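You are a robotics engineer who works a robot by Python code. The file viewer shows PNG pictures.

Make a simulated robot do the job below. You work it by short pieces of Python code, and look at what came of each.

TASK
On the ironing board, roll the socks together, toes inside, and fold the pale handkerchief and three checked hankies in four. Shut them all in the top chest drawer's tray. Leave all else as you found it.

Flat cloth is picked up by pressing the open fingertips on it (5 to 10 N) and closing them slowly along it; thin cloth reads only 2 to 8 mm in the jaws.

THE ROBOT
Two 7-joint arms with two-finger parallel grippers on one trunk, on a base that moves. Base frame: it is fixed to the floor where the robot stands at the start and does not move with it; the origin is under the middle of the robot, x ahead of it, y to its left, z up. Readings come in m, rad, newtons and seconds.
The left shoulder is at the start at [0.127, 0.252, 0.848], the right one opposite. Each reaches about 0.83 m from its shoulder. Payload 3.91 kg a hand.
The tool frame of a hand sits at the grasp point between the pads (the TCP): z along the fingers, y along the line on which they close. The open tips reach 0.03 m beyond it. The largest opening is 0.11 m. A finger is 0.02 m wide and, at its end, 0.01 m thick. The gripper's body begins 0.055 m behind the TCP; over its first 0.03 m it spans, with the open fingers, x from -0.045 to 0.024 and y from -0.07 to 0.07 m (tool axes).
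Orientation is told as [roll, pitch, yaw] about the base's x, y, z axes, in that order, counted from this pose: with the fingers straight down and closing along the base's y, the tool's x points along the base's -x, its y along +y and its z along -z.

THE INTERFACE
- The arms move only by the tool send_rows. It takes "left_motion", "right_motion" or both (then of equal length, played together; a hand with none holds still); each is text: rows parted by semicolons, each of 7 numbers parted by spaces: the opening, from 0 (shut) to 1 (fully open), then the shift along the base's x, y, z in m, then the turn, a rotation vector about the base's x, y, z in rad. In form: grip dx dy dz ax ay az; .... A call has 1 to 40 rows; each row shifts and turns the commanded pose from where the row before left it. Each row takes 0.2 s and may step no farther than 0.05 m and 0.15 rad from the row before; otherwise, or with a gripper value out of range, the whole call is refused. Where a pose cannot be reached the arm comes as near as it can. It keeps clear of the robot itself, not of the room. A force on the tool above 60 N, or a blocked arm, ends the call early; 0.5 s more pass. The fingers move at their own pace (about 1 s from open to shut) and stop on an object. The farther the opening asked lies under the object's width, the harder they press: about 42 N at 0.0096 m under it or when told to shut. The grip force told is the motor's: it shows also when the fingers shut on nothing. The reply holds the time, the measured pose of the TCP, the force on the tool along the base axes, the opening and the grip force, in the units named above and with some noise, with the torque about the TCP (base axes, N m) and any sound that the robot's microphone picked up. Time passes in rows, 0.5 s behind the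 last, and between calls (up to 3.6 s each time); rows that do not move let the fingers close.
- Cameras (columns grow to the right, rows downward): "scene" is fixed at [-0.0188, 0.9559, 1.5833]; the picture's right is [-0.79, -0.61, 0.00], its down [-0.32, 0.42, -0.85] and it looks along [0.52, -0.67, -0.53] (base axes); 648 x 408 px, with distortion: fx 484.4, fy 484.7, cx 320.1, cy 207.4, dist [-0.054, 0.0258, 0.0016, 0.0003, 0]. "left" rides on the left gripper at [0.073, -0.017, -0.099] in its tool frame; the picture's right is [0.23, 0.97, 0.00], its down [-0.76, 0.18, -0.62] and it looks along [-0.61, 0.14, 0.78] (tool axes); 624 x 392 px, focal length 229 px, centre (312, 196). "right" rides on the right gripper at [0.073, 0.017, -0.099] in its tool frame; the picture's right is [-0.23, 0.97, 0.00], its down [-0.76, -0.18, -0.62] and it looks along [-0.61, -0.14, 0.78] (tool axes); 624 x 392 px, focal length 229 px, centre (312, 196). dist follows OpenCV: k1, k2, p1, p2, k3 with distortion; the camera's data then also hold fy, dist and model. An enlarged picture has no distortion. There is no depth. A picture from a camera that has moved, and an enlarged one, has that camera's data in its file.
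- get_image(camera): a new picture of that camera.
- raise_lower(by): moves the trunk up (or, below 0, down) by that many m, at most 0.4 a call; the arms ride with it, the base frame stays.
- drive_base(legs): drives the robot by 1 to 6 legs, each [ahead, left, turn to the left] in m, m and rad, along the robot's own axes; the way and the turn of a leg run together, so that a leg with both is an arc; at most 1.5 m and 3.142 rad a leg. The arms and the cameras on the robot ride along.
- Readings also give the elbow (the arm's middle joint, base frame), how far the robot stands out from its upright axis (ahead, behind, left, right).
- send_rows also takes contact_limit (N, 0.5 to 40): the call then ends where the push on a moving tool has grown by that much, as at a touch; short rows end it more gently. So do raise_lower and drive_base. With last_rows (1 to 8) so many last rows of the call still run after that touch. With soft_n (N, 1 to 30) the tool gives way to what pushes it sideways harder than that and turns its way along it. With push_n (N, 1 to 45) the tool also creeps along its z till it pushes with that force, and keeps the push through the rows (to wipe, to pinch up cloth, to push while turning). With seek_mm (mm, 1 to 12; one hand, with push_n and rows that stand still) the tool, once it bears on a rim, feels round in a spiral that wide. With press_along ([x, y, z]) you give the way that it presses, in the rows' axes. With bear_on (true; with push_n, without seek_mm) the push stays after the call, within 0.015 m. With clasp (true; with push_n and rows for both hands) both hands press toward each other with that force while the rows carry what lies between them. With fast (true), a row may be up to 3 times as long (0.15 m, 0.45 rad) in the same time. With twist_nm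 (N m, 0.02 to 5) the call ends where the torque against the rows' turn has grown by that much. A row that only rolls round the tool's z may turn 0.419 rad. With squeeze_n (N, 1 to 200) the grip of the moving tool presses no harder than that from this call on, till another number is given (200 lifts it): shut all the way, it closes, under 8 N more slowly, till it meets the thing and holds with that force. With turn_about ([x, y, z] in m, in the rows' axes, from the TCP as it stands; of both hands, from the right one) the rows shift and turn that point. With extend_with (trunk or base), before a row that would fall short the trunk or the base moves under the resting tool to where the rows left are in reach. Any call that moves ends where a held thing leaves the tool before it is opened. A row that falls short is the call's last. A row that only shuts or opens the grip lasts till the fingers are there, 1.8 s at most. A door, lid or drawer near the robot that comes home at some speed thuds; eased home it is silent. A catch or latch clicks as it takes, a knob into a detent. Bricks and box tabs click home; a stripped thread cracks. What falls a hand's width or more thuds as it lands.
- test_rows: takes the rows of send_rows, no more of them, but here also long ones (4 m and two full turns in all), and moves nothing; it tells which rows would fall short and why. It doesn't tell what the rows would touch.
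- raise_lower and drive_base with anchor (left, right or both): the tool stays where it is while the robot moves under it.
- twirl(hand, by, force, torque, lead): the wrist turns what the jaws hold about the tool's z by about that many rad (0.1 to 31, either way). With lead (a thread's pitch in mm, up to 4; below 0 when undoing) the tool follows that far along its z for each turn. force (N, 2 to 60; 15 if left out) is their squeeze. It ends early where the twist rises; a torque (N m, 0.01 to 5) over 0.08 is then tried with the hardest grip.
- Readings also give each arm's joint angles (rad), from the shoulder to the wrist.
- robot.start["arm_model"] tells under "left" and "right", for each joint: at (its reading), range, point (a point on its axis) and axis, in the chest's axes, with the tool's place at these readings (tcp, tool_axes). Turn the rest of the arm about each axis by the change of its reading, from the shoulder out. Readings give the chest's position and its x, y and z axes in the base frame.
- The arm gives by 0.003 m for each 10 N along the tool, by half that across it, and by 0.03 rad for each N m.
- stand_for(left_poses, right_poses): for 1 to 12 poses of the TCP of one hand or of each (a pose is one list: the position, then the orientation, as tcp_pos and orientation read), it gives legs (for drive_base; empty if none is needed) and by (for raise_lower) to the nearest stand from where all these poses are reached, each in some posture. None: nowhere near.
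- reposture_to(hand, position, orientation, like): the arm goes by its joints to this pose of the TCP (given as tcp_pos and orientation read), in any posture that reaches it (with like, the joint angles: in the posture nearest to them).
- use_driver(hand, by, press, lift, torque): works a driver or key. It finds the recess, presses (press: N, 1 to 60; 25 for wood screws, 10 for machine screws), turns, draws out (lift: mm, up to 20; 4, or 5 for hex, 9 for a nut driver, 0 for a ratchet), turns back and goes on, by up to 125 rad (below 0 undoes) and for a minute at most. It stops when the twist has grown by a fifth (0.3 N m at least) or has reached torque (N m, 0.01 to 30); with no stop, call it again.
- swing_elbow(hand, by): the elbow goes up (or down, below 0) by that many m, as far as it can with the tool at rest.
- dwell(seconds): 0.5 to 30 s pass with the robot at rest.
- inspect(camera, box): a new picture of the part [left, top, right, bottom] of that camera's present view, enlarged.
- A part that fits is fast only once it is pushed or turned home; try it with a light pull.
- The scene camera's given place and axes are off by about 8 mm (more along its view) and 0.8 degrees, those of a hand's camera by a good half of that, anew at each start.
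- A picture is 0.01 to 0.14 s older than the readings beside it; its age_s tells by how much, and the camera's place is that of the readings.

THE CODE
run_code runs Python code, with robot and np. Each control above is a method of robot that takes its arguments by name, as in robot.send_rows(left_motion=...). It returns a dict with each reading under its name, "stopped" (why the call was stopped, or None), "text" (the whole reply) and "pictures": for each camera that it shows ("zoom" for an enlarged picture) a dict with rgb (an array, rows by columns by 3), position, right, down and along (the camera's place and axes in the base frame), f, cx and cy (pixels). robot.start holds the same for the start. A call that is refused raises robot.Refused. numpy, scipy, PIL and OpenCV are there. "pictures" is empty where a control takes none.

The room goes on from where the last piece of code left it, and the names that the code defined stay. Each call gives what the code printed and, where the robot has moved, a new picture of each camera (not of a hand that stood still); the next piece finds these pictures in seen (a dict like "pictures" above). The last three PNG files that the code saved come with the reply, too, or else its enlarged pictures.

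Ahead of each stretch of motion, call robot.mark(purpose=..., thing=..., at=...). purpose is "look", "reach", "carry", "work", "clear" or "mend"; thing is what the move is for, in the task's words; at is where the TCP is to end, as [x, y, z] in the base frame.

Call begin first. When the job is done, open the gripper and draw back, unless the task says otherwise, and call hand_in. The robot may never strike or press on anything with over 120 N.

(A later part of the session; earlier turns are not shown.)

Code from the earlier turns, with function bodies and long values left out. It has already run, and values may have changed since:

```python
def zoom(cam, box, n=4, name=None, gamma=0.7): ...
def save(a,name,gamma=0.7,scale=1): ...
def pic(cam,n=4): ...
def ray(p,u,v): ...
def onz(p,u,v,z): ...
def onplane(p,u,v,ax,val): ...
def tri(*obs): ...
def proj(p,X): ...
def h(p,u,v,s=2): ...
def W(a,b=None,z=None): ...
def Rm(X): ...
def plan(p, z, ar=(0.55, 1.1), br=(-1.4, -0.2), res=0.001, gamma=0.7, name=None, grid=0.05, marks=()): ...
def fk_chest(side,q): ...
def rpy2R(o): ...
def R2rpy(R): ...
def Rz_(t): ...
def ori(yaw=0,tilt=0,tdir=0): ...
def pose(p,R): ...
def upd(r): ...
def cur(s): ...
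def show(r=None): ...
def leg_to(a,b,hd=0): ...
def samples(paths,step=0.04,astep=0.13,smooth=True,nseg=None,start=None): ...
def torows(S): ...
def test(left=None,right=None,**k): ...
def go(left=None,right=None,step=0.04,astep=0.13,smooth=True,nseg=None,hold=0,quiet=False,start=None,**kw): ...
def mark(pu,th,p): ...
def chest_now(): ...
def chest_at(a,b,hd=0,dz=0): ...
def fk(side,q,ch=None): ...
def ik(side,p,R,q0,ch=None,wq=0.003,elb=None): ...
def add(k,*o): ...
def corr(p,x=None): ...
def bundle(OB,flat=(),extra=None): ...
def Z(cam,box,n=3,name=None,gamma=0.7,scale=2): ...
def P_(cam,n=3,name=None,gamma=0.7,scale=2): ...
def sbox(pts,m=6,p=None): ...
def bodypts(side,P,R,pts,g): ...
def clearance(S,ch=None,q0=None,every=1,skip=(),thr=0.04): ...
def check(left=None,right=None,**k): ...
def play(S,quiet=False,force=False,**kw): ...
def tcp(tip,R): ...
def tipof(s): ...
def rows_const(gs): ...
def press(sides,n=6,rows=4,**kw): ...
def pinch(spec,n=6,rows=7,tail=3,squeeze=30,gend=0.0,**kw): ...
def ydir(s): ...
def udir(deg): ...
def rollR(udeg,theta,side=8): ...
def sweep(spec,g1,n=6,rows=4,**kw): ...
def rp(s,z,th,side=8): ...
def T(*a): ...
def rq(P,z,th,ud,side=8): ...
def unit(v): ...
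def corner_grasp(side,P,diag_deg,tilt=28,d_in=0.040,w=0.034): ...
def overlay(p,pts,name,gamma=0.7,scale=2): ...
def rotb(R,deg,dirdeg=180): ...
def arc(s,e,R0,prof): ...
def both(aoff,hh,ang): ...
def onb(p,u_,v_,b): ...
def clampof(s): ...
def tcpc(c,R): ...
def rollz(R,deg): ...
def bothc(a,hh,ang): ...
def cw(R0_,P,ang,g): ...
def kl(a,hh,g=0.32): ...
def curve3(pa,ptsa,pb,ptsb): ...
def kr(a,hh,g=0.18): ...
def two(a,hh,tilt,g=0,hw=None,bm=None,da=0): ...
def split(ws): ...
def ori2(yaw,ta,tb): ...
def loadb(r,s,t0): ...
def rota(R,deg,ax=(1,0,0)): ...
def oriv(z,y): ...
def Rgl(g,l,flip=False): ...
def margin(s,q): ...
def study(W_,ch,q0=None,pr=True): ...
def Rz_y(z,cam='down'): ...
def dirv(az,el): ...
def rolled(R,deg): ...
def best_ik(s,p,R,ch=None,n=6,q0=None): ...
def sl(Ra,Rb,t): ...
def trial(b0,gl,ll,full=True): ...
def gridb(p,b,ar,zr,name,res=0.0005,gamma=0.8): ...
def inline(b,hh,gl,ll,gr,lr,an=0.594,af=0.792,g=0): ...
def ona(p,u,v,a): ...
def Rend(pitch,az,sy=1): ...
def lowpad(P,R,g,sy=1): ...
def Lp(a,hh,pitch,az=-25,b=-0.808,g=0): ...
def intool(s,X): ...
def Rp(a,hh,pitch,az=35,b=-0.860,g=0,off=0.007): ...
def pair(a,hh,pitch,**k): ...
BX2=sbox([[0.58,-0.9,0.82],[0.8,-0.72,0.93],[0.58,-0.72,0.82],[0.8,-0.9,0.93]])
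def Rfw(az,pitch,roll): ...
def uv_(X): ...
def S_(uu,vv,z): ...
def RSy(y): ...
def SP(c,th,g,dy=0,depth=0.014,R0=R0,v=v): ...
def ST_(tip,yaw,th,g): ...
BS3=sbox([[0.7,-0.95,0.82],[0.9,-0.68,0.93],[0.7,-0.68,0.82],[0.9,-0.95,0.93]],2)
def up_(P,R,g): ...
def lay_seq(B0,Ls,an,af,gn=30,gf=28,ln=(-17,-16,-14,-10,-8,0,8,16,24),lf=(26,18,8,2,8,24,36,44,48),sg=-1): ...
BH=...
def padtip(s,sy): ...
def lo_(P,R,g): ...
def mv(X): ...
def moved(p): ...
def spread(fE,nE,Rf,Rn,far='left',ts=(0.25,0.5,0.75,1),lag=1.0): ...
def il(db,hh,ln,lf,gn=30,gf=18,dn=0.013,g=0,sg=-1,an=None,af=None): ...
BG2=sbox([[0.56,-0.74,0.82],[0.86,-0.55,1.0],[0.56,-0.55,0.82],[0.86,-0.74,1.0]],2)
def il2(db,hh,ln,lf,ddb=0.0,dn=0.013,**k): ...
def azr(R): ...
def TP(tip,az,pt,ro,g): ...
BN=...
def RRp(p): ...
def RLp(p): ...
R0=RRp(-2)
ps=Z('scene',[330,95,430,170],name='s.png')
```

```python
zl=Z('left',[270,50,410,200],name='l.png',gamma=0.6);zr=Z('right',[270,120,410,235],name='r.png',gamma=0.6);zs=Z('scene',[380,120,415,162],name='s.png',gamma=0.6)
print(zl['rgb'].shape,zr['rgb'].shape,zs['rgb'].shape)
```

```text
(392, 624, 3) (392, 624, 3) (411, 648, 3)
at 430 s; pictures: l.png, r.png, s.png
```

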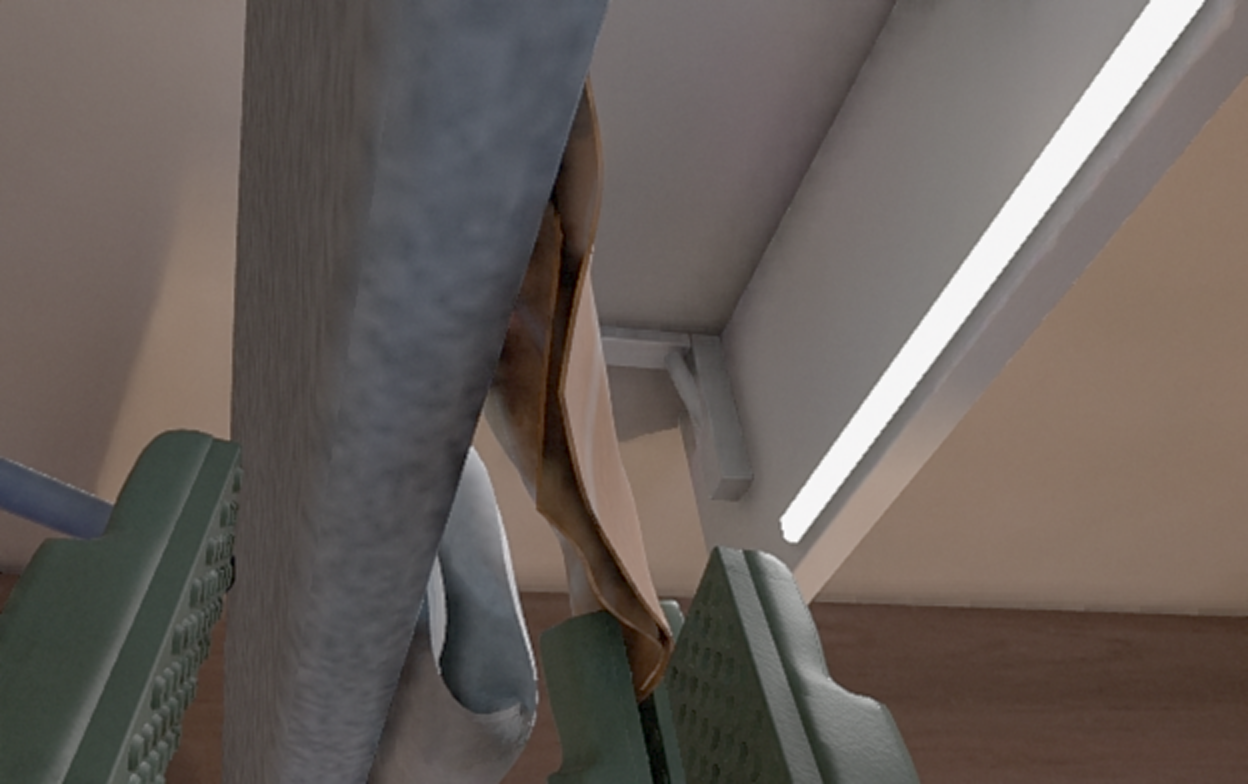

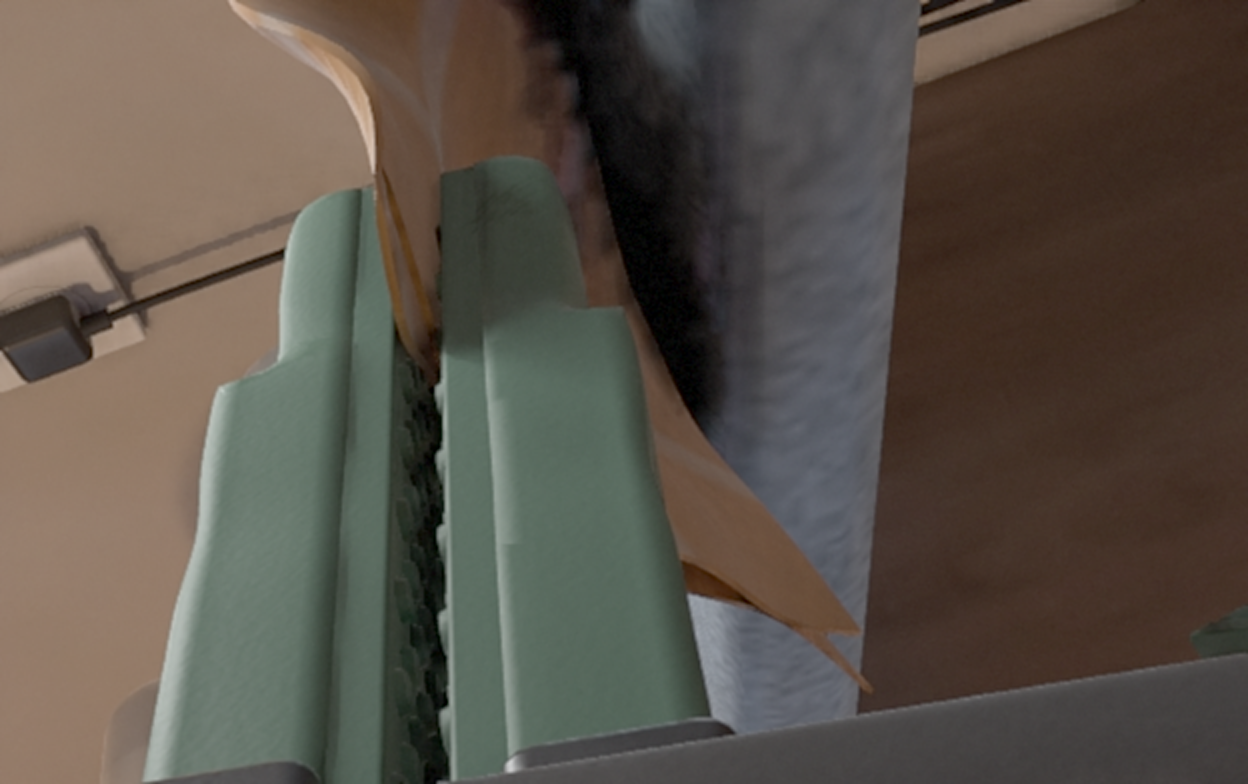

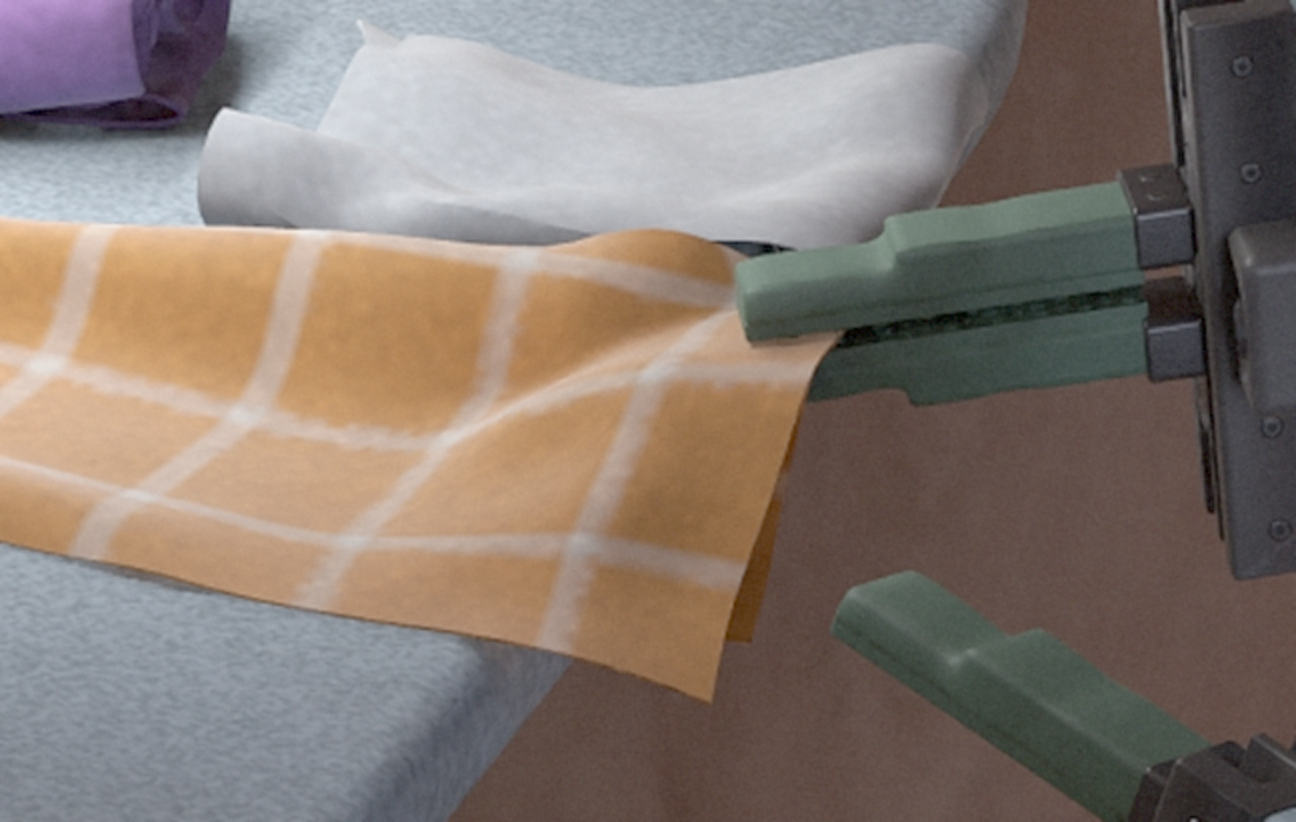

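```python
print('top',T([h(zl,561,399),h(zr,871,691),h(zs,712,701)]))
print('bot',T([h(zl,538,510),h(zr,859,631),h(zs,751,640)]))
print('far',Rm(onz(ps,180/2,522/2,0.834)),Rm(onz(ps,310/2,375/2,0.855)))
print(tipof('right'),padtip('left',-1),padtip('left',1))
```

```text
Traceback (most recent call last):
  File "code232", line 1, in <module>
    print('top',T([h(zl,561,399),h(zr,871,691),h(zs,712,701)]))
                ~^^^^^^^^^^^^^^^^^^^^^^^^^^^^^^^^^^^^^^^^^^^^^
  File "code42", line 3, in T
    X,e=tri(*a);X=Rm(X);return X,e
        ~~~^^^^
  File "code2", line 38, in tri
    o,d=ray(p,u,v);M=np.eye(3)-np.outer(d,d);A+=M;b+=M@o;rs.append((o,M))
        ~~~^^^^^^^
  File "code2", line 24, in ray
    f=p['f']; fy=p.get('fy',f)
      ~^^^^^
TypeError: tuple indices must be integers or slices, not str
at 430 s; pictures: none, as the robot has not moved
```

```python
print('top',T(h(zl,561,399),h(zr,871,691),h(zs,712,701)))
print('bot',T(h(zl,538,510),h(zr,859,631),h(zs,751,640)))
print('far',Rm(onz(ps,180/2,522/2,0.834)),Rm(onz(ps,310/2,375/2,0.855)))
print(tipof('right'),padtip('left',-1),padtip('left',1))
```

```text
top (array([ 0.586 , -0.6196,  0.8276]), [0.0023, 0.0009, 0.0022])
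bot (array([ 0.5857, -0.6419,  0.8304]), [0.0027, 0.0006, 0.0026])
far [ 0.8309 -0.6165  0.834 ] [ 0.8212 -0.7111  0.855 ]
[ 0.6058 -0.7081  0.8668] [ 0.5756 -0.633   0.7915] [ 0.564  -0.6331  0.846 ]
at 430 s; pictures: none, as the robot has not moved
```

```python
mark('reach','orange checked hanky',lowpad([0.605,-0.654,0.840],RLp(2),0.27,-1)[0])
Lw=[lowpad([0.592,-0.645,0.805],RLp(-9),0.5,1),lowpad([0.604,-0.653,0.818],RLp(-4),0.42,1),lowpad([0.605,-0.654,0.840],RLp(2),0.27,1)]
print(lowpad([0.575,-0.633,0.792],RLp(-12),0.5,1)[0],cur('left')[0])
mark('reach','orange checked hanky',Lw[-1][0])
r=go(left=Lw,step=0.015,hold=1)
zl=Z('left',[270,90,410,240],name='l.png',gamma=0.6);zr=Z('right',[270,120,410,235],name='r.png',gamma=0.6);zs=Z('scene',[380,120,415,162],name='s.png',gamma=0.6)
```

```text
[ 0.5427 -0.6203  0.8132] [ 0.5432 -0.6204  0.8131]
t 432.0 stopped None
l [ 0.5791 -0.6416  0.8555] z [ 0.91 -0.42 -0.03] y [0.04 0.01 1.  ] F [0.3 0.9 0.4] w 0.0298 g 0.0 q [ 0.71  0.55 -1.6   1.85 -1.18 -1.17  0.29] elb [ 0.4  -0.27  0.96]
r [ 0.5787 -0.7192  0.8728] z [ 0.91  0.37 -0.2 ] y [-0.21 -0.01 -0.98] F [-0.2 -0.4  0.8] w 0.0022 g 41.8 q [ 1.28  0.46 -2.12  1.96 -0.76 -1.25  0.48] elb [ 0.42 -1.06  1.06]
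base [ 0.1911 -0.6456] -7.8 chest [ 0.1968 -0.647   1.2377] bow 14.0 out [0.43, 0.28, 0.46, 0.45] travel [-0.486, 0.028]
NOTE: ["left joints allow a turn about the tool's z of: [3.665, -2.793]"]
at 432 s; pictures: scene, left, l.png, r.png, s.png
```

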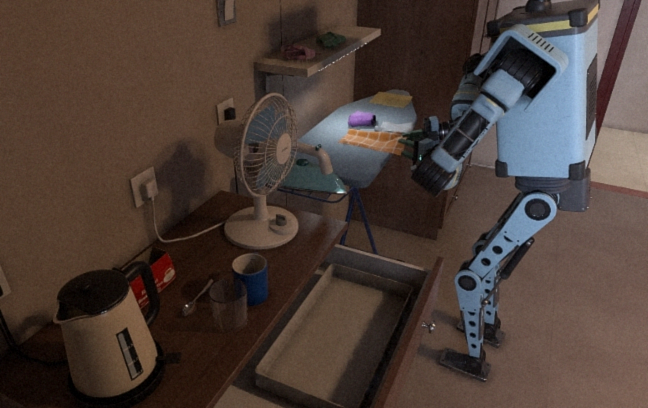

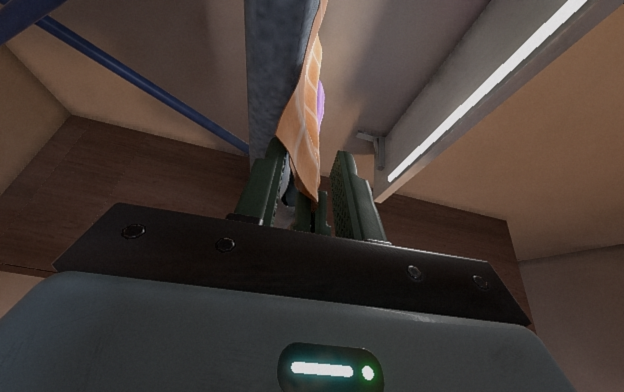

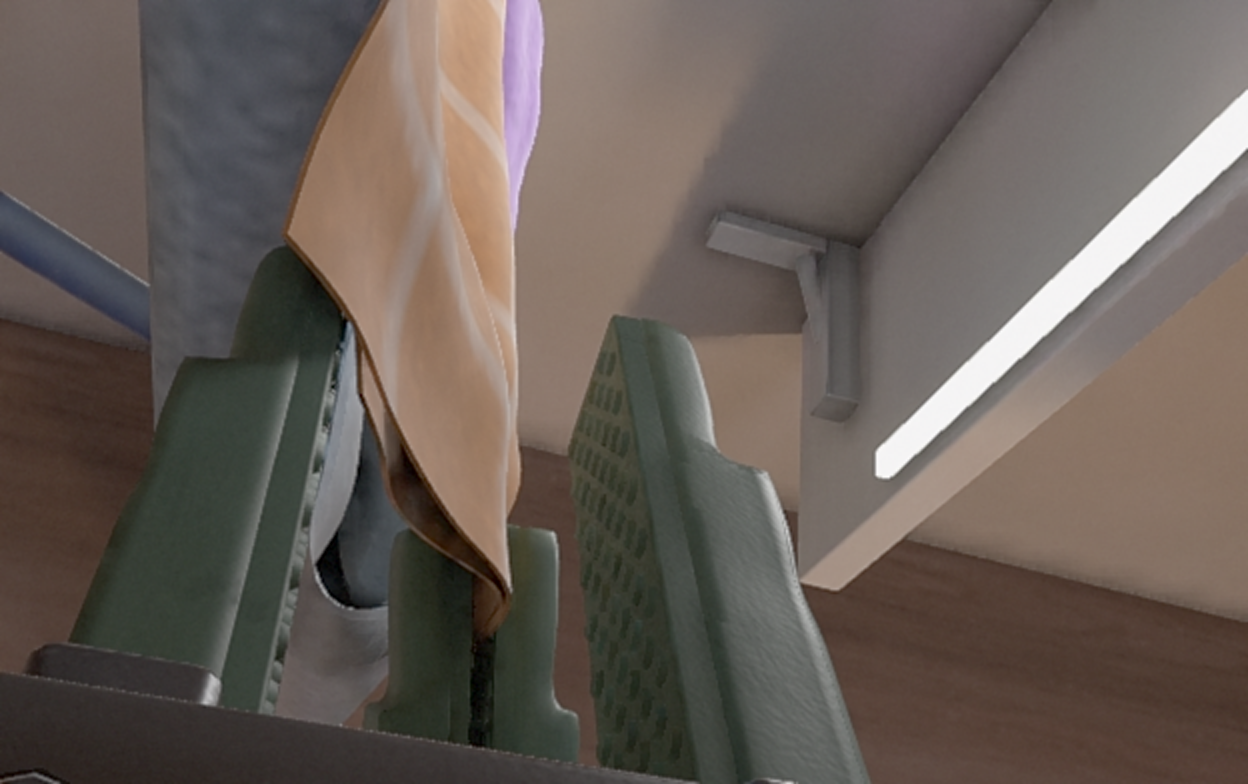

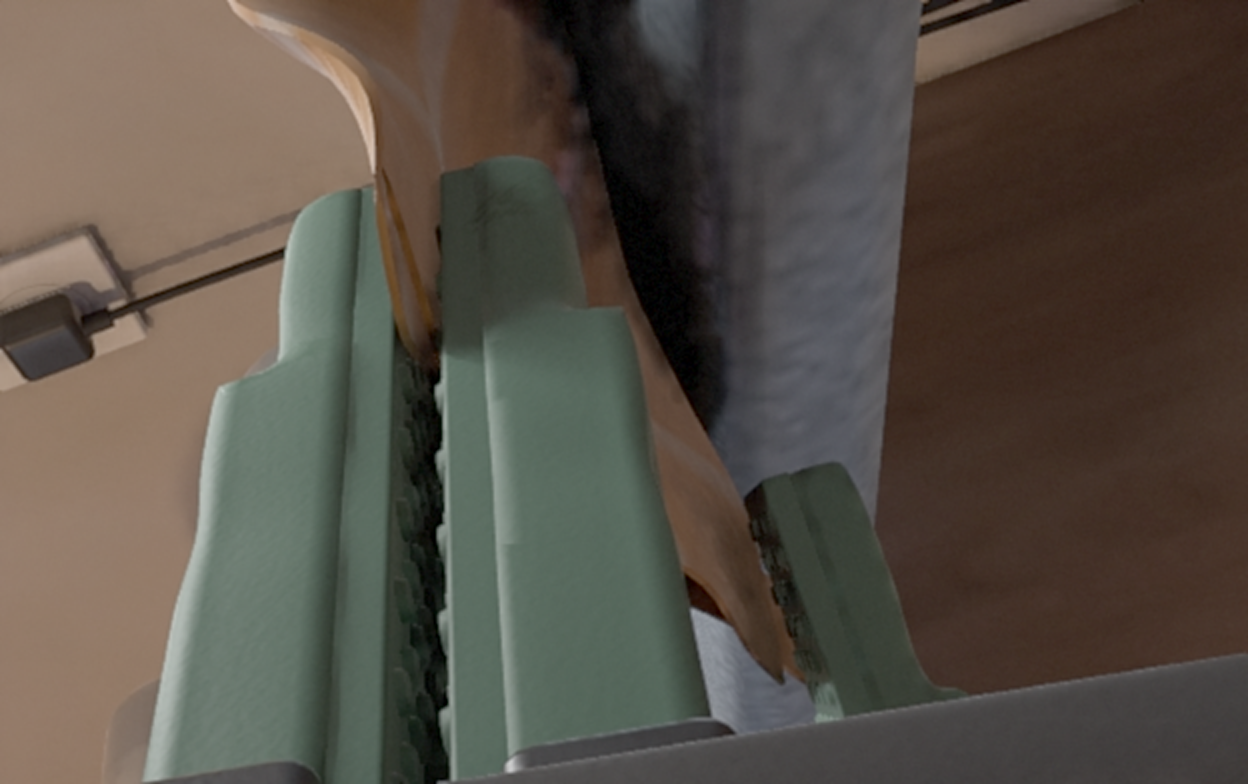

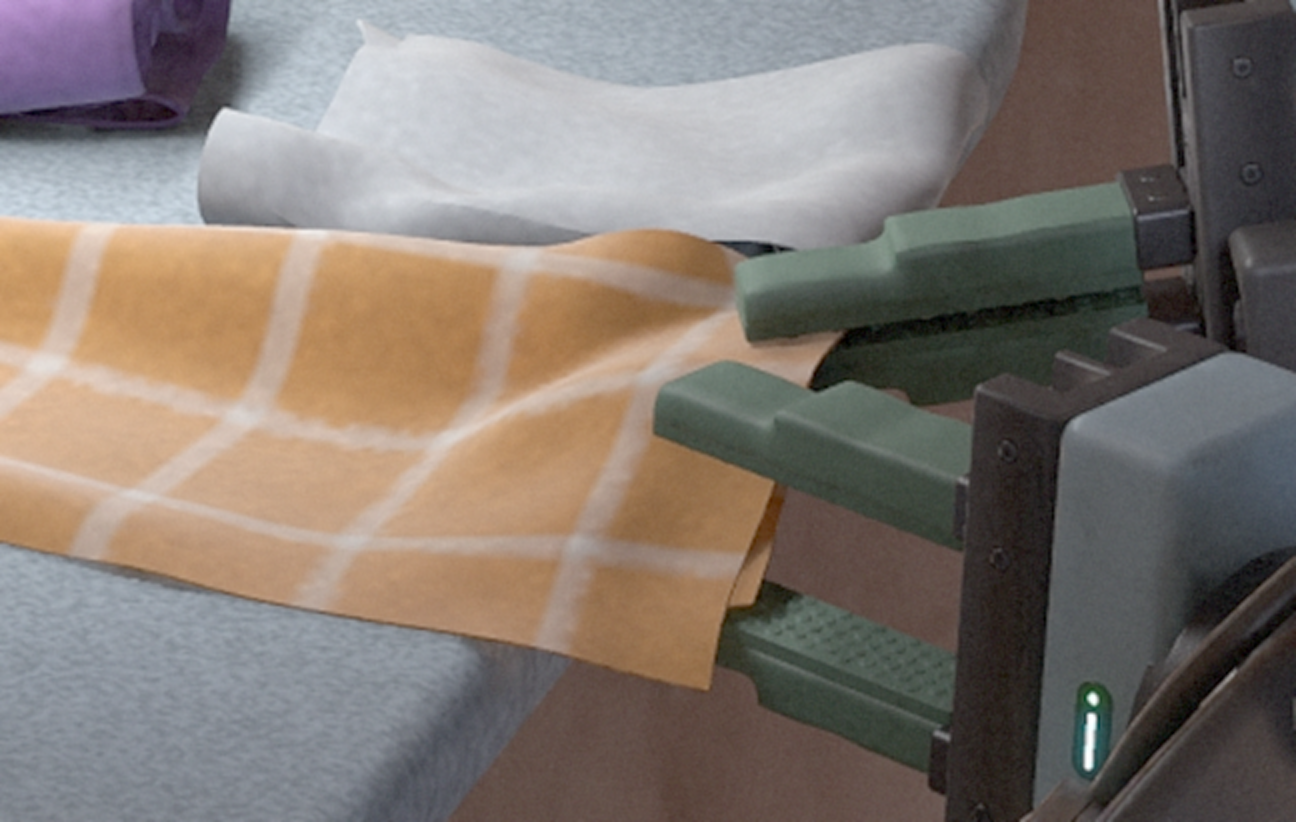

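```python
mark('work','orange checked hanky',tcp([0.607,-0.653,0.862],RLp(10)))
r=go(left=[lowpad([0.608,-0.654,0.853],RLp(7),0.12,1),(tcp([0.607,-0.653,0.864],RLp(12)),RLp(12),0)],step=0.015,hold=4)
zl=Z('left',[250,90,390,240],name='l.png',gamma=0.6);zr=Z('right',[270,120,410,235],name='r.png',gamma=0.6);ps=Z('scene',[330,95,430,170],name='s.png')
```

```text
t 433.3 stopped None
l [ 0.5793 -0.6405  0.87  ] z [ 0.89 -0.42 -0.19] y [ 0.2  -0.01  0.98] F [0.4 1.3 0.5] w 0.0022 g 42.0 q [ 0.73  0.59 -1.55  2.   -0.92 -1.15  0.15] elb [ 0.41 -0.26  0.97]
r [ 0.5788 -0.7193  0.8727] z [ 0.91  0.37 -0.2 ] y [-0.21 -0.01 -0.98] F [-0.5 -0.3  0.8] w 0.0022 g 41.6 q [ 1.28  0.46 -2.12  1.96 -0.76 -1.25  0.48] elb [ 0.42 -1.06  1.06]
base [ 0.1911 -0.6456] -7.8 chest [ 0.1969 -0.6471  1.2377] bow 14.0 out [0.43, 0.28, 0.47, 0.45] travel [-0.486, 0.028]
NOTE: ["left joints allow a turn about the tool's z of: [3.84, -3.665]"]
at 433 s; pictures: scene, left, l.png, r.png, s.png
```

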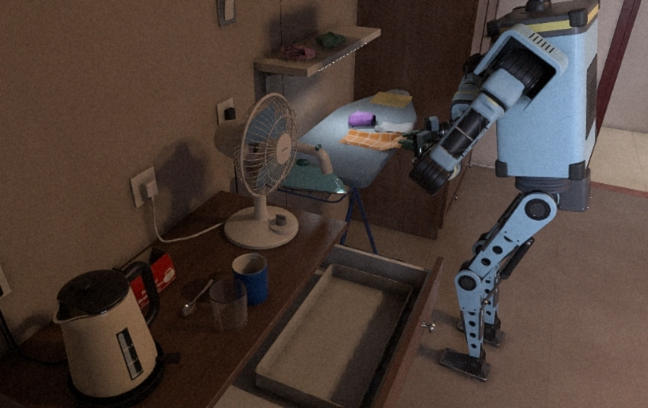

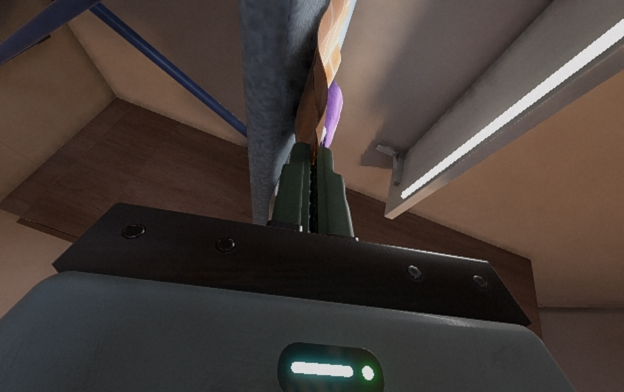

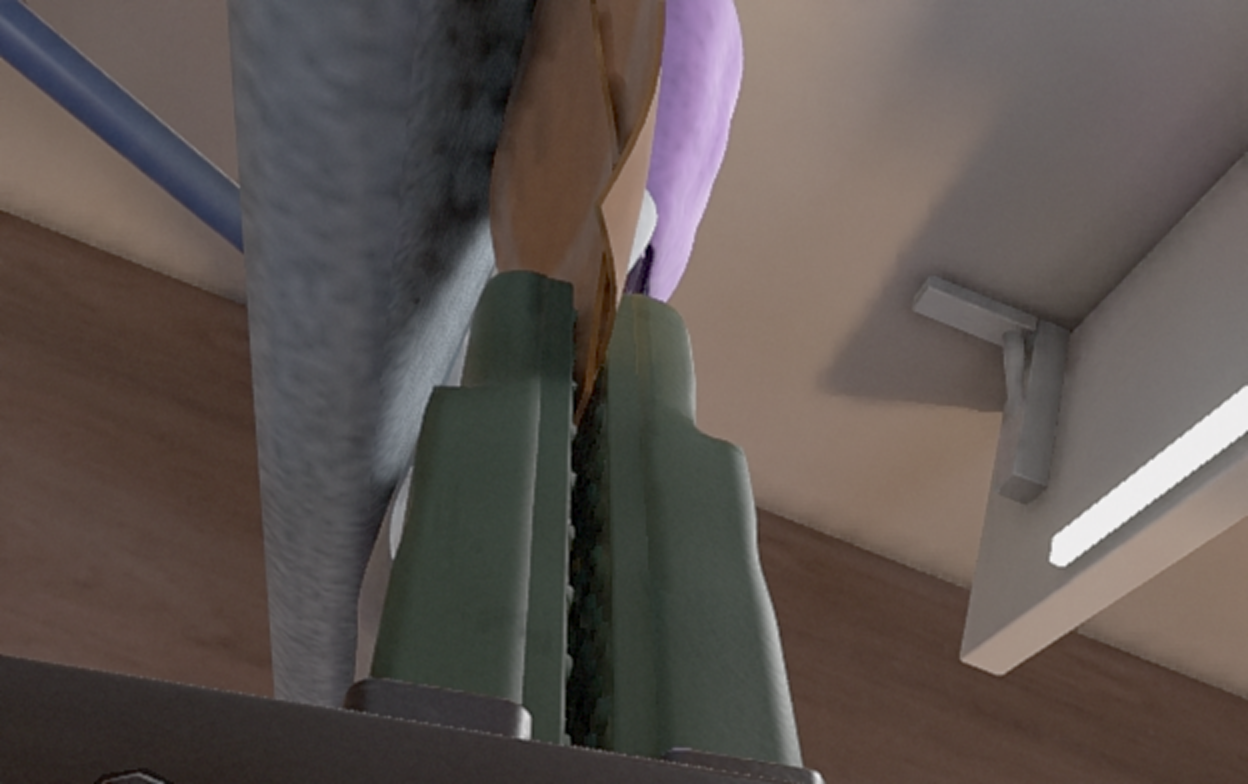

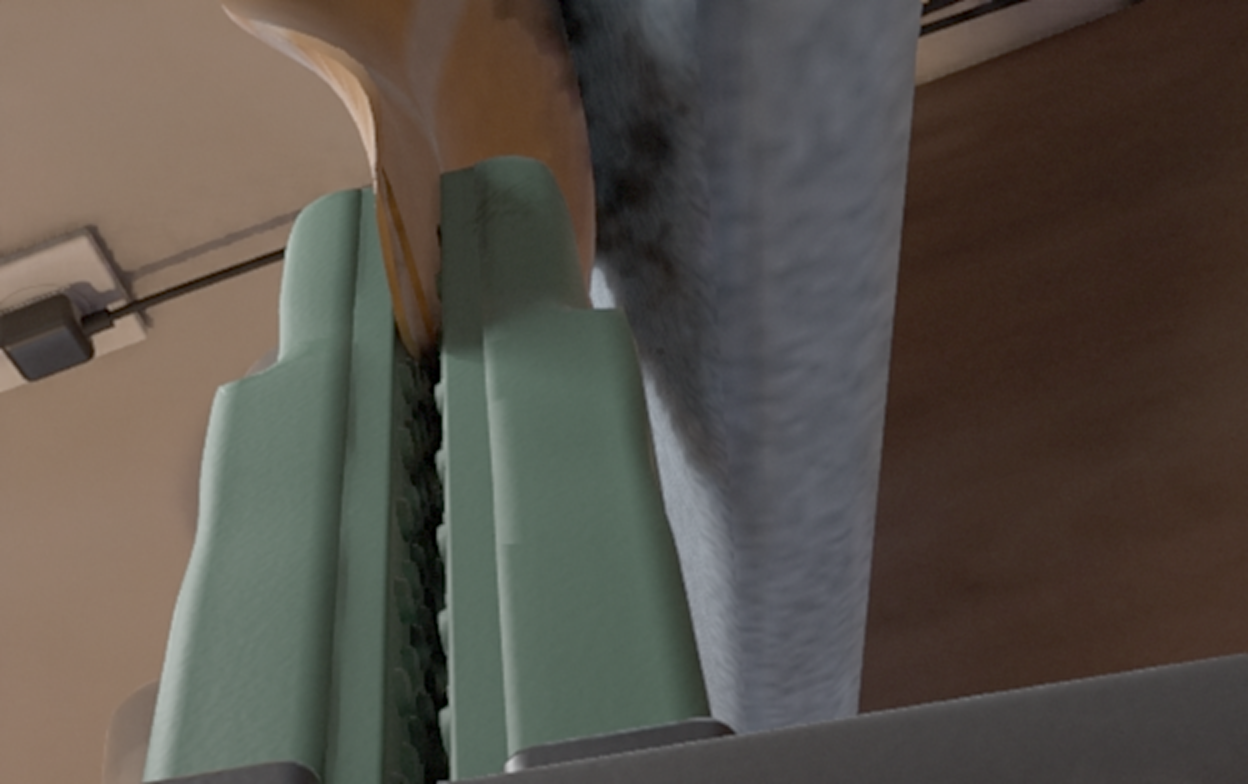

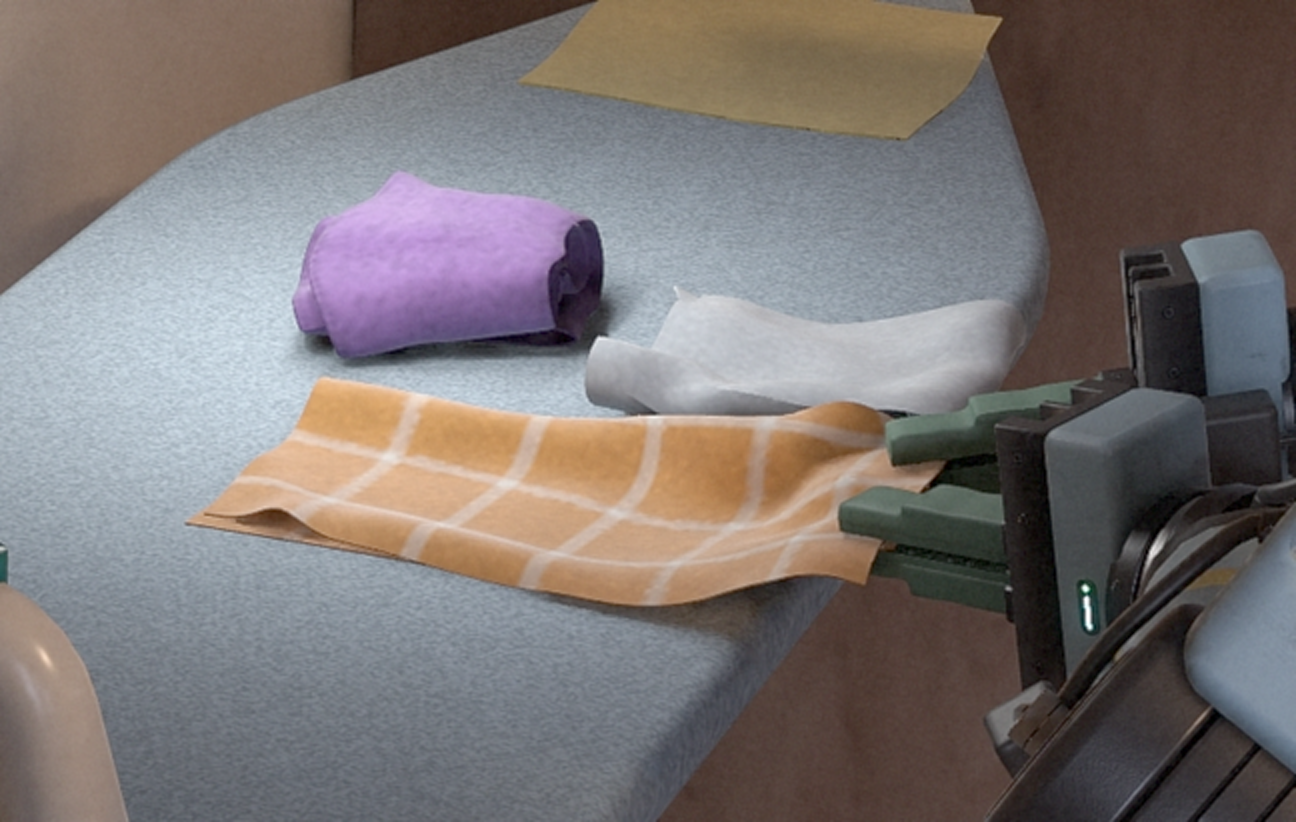

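```python
def F2(a,hh,pitch,db=0,g=0,bl=-0.653,br=-0.708,azl=-25,azr_=22,da=0):
    Rl,Rr=Rend(pitch,azl,1),Rend(pitch,azr_,-1)
    return (tcp([a,bl+db,0.835+hh],Rl),Rl,g),(tcp([a+da,br+db,0.835+hh],Rr),Rr,g)
FP=[(0.565,0.055,25,0.003),(0.526,0.088,39,0.006),(0.562,0.110,58,0.006),(0.607,0.106,75,0.006),(0.649,0.084,91,0.006),(0.678,0.052,110,0.006),(0.691,0.022,122,0.006)]
ws=[F2(*p) for p in FP]
print(check(left=[w[0] for w in ws],right=[w[1] for w in ws]))
```

```text
TEST 18 rows: right hand would fall short: row 18 (row 18: the arm is stretched; short by 0.012 m and 0.07 rad; the last pose is in reach with the trunk moved by -0.15 m; with extend_with the robot looks for a place from which the rows are in reach)
left ik err 0.0001 q [ 1.2   0.2  -0.9   0.88  1.47 -1.69 -0.8 ] elb [ 0.53 -0.39  1.06]
right ik err 0.0145 q [ 1.48 -0.21 -1.54  0.19  1.93 -1.66 -1.22] elb [ 0.5  -0.84  1.13]
hands (0.039, 'body', 'body', 0)
near: {('right', 'pale'): (0.019, 'fing', 18), ('right', 'socks'): (0.019, 'body', 18)}
False
at 433 s; pictures: scene
```

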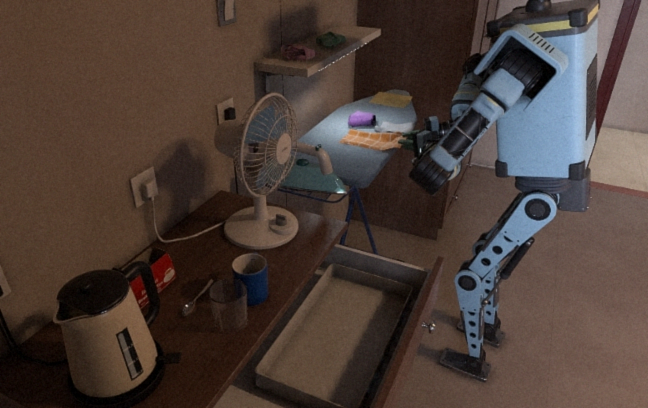

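```python
for pe,az_ in ((115,22),(116,28),(119,30)):
    FP=[(0.565,0.055,25,0.003),(0.526,0.088,39,0.006),(0.562,0.110,58,0.006),(0.607,0.106,75,0.006),(0.649,0.084,90,0.006),(0.678,0.052,105,0.006),(0.691,0.022,pe,0.006)]
    azs=np.interp(range(7),[1,6],[22,az_])
    ws=[F2(*p,azr_=z_) for p,z_ in zip(FP,azs)]
    print(pe,az_,check(left=[w[0] for w in ws],right=[w[1] for w in ws]))
```

```text
TEST 18 rows: every row is in reach
left ik err 0.0000 q [ 1.16  0.27 -0.91  1.07  1.42 -1.62 -0.74] elb [ 0.53 -0.37  1.05]
right ik err 0.0002 q [ 1.49 -0.07 -1.56  0.49  1.91 -1.53 -1.11] elb [ 0.5  -0.89  1.13]
hands (0.039, 'body', 'body', 0)
near: {('right', 'pale'): (0.02, 'fing', 18), ('right', 'socks'): (0.019, 'body', 18)}
115 22 True
TEST 18 rows: every row is in reach
left ik err 0.0000 q [ 1.16  0.26 -0.91  1.05  1.43 -1.63 -0.75] elb [ 0.53 -0.37  1.05]
right ik err 0.0002 q [ 1.47 -0.03 -1.53  0.52  1.98 -1.5  -1.13] elb [ 0.5  -0.9   1.12]
hands (0.039, 'body', 'body', 0)
near: {('right', 'pale'): (0.018, 'fing', 18), ('right', 'socks'): (0.012, 'body', 18)}
116 28 True
TEST 18 rows: every row is in reach
left ik err 0.0001 q [ 1.18  0.23 -0.9   0.97  1.45 -1.66 -0.77] elb [ 0.53 -0.38  1.05]
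right ik err 0.0007 q [ 1.46 -0.12 -1.51  0.3   2.01 -1.58 -1.22] elb [ 0.5  -0.87  1.12]
hands (0.039, 'body', 'body', 0)
near: {('right', 'pale'): (0.017, 'fing', 18), ('right', 'socks'): (0.01, 'body', 18)}
119 30 True
at 433 s; pictures: scene
```

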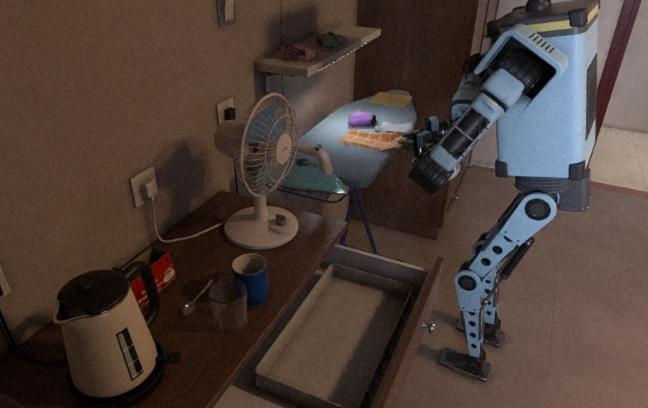

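```python
FP=[(0.565,0.055,25,0.003),(0.526,0.088,39,0.006),(0.562,0.110,58,0.006)]
ws=[F2(*p) for p in FP]
mark('work','orange checked hanky',F2(0.691,0.022,116,0.006)[0][0])
r=go(left=[w[0] for w in ws[:2]],right=[w[1] for w in ws[:2]],step=0.02,astep=0.09)
ps=Z('scene',[345,100,445,175],name='s.png');pr=P_('right',name='r.png');pl=P_('left',name='l.png')
```

```text
t 435.0 stopped None
l [ 0.5048 -0.6336  0.9394] z [ 0.7  -0.42 -0.57] y [0.63 0.   0.77] F [0.4 0.7 0.5] w 0.0022 g 42.2 q [ 0.76  0.61 -1.44  2.47 -0.28 -1.48 -0.1 ] elb [ 0.42 -0.26  0.98]
r [ 0.5048 -0.7132  0.9406] z [ 0.71  0.38 -0.59] y [-0.64  0.   -0.77] F [-0.4  0.2  0.9] w 0.0022 g 42.2 q [ 1.44  0.53 -1.99  2.42 -0.06 -1.34  0.3 ] elb [ 0.43 -1.08  1.11]
base [ 0.1911 -0.6456] -7.8 chest [ 0.1966 -0.6469  1.238 ] bow 13.9 out [0.38, 0.28, 0.48, 0.47] travel [-0.486, 0.028]
NOTE: ["left joints allow a turn about the tool's z of: [4.189, -1.92]", "right joints allow a turn about the tool's z of: [4.189, -4.014]"]
at 435 s; pictures: scene, right, left, s.png, r.png, l.png
```

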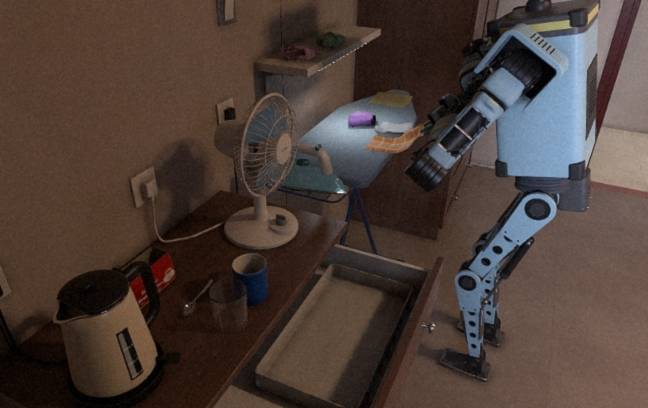

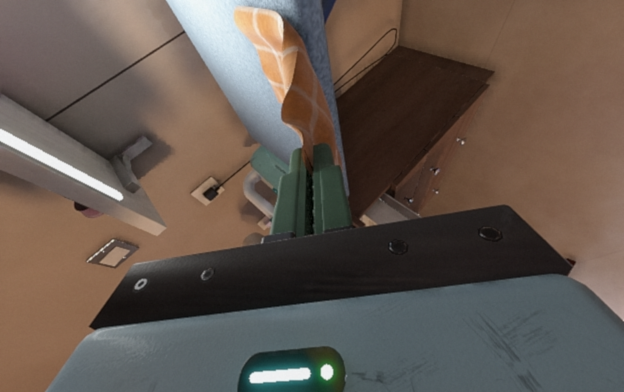

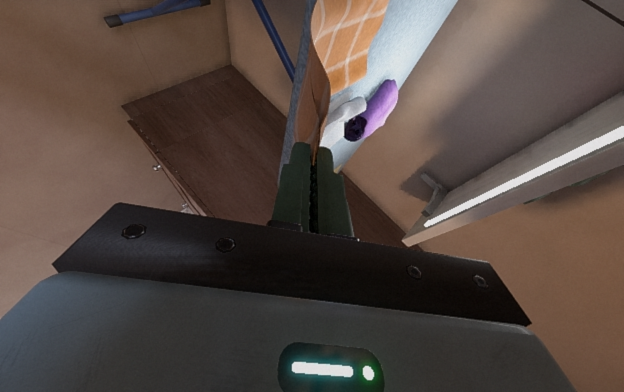

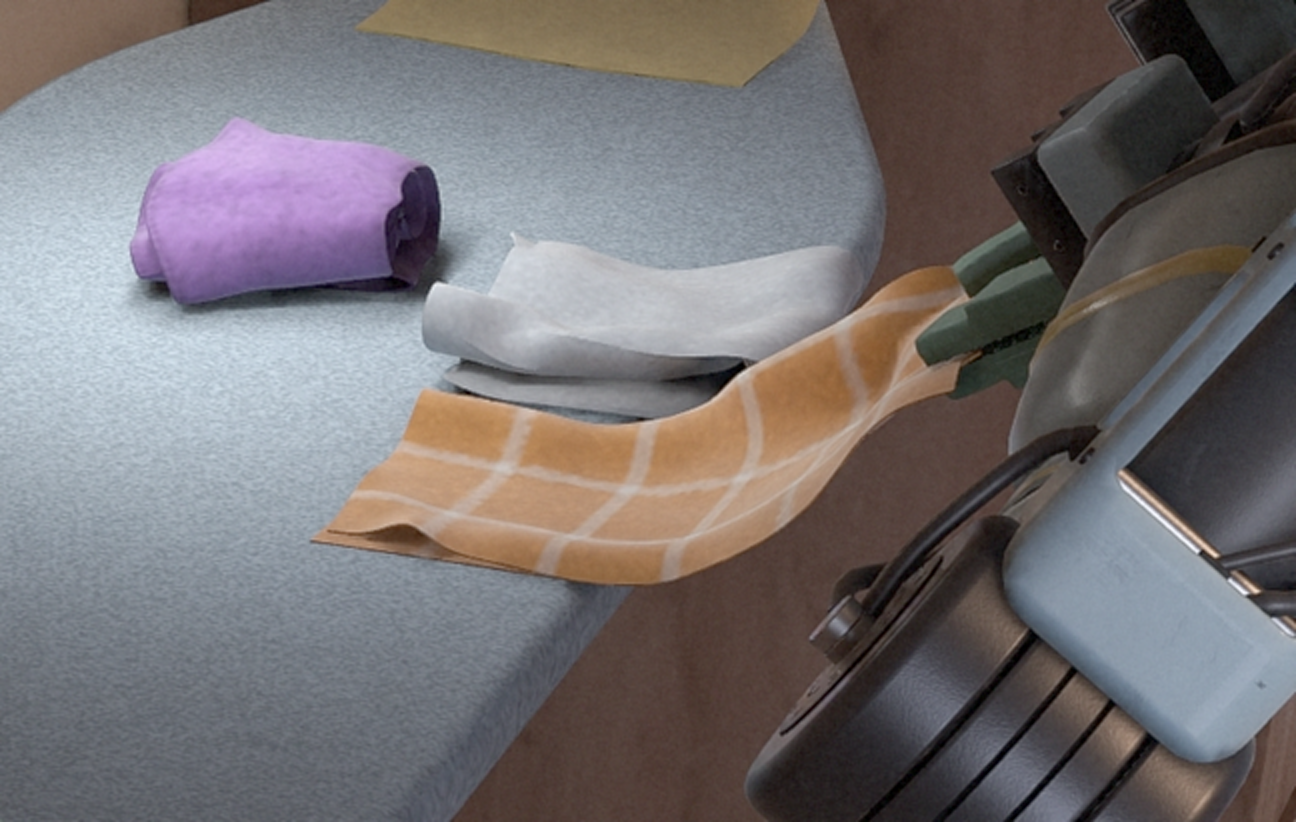

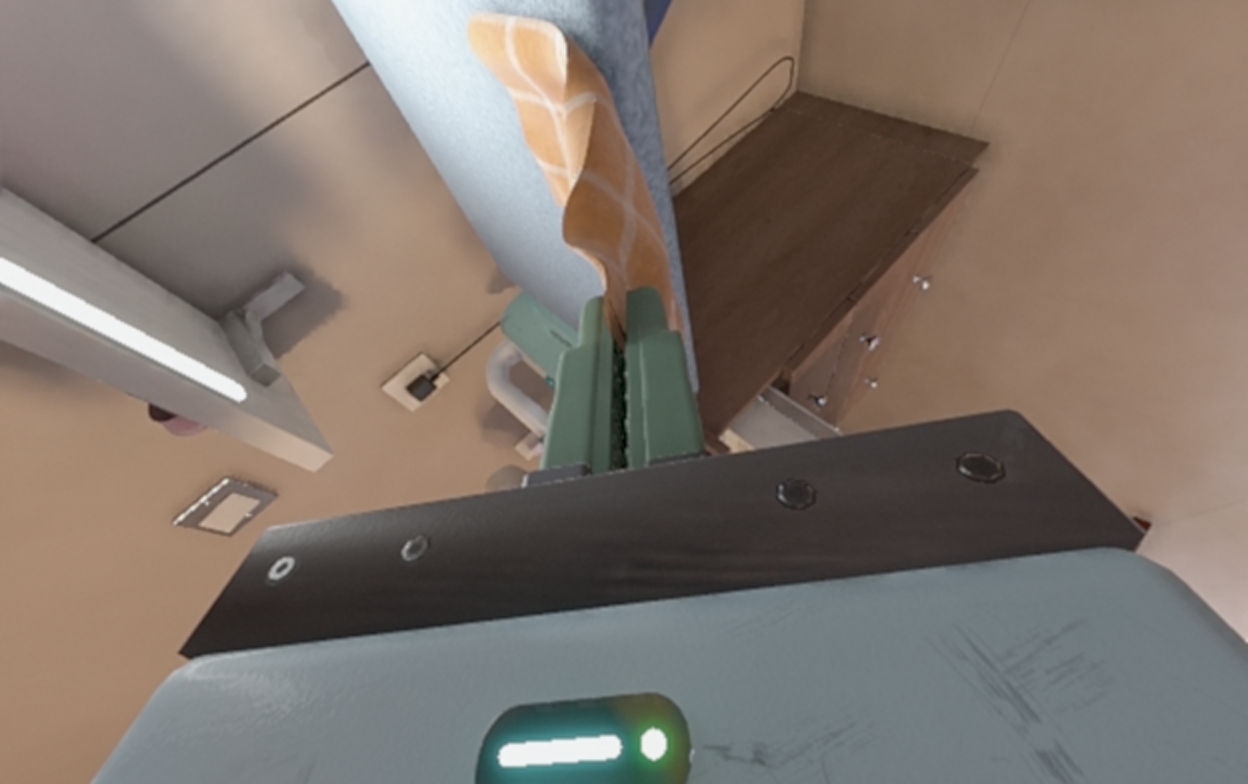

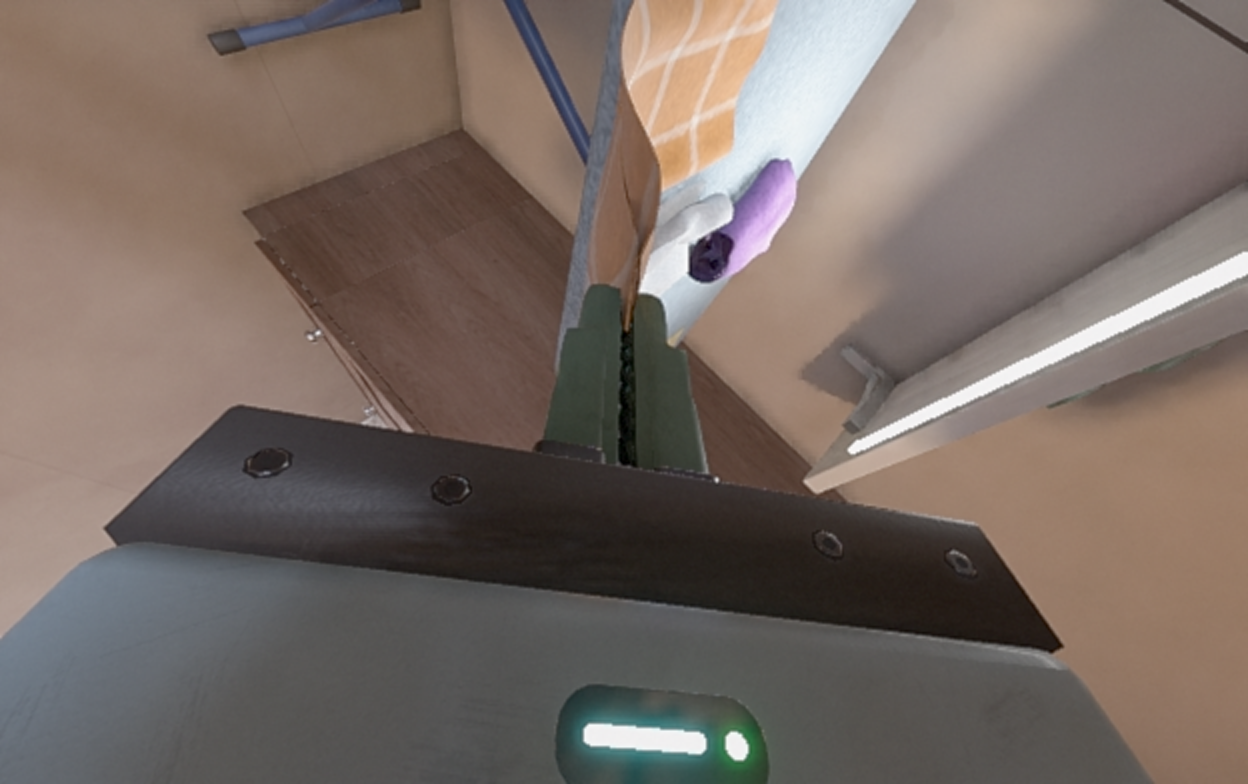

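```python
print(Rm(onz(ps,311/2,541/2,0.834)),Rm(onz(ps,421/2,390/2,0.855)),Rm(onz(ps,421/2,390/2,0.85)))
print(T(h(ps,311,541),h(pr,470,22)) )
print(T(h(ps,421,390),h(pl,733,150)) )
```

```text
[ 0.7183 -0.6042  0.834 ] [ 0.7123 -0.6949  0.855 ] [ 0.7158 -0.7062  0.85  ]
(array([ 0.7566, -0.6983,  0.8036]), [0.0155, 0.0155])
(array([ 0.7155, -0.7047,  0.8495]), [0.0012, 0.0012])
at 435 s; pictures: none, as the robot has not moved
```

```python
FP=[(0.564,0.109,58,0.007),(0.609,0.105,75,0.008),(0.652,0.083,90,0.009),(0.681,0.052,105,0.010),(0.694,0.023,115,0.010)]
azs=[22,23,24,25,26]
ws=[F2(*p,azr_=z_) for p,z_ in zip(FP,azs)]
r=go(left=[w[0] for w in ws],right=[w[1] for w in ws],step=0.022,astep=0.1,hold=1)
ps=Z('scene',[345,100,445,175],name='s.png');pr=P_('right',name='r.png');pl=P_('left',name='l.png')
```

```text
t 438.8 stopped None
l [ 0.7061 -0.631   0.8834] z [-0.38 -0.42 -0.82] y [ 0.91  0.   -0.42] F [0.3 1.  0.5] w 0.0022 g 42.5 q [ 1.18  0.28 -0.94  1.06  1.44 -1.6  -0.75] elb [ 0.53 -0.37  1.05]
r [ 0.7047 -0.711   0.8828] z [-0.38  0.44 -0.82] y [-0.91 -0.    0.42] F [-0.1 -0.4  1.2] w 0.0022 g 42.1 q [ 1.5  -0.05 -1.62  0.52  2.04 -1.48 -1.13] elb [ 0.5  -0.9   1.13]
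base [ 0.1909 -0.6457] -7.8 chest [ 0.1965 -0.6472  1.238 ] bow 13.9 out [0.66, 0.28, 0.4, 0.31] travel [-0.486, 0.028]
NOTE: ["left joints allow a turn about the tool's z of: [2.094, -4.014]", "right joints allow a turn about the tool's z of: [4.189, -1.745]"]
at 439 s; pictures: scene, right, left, s.png, r.png, l.png
```

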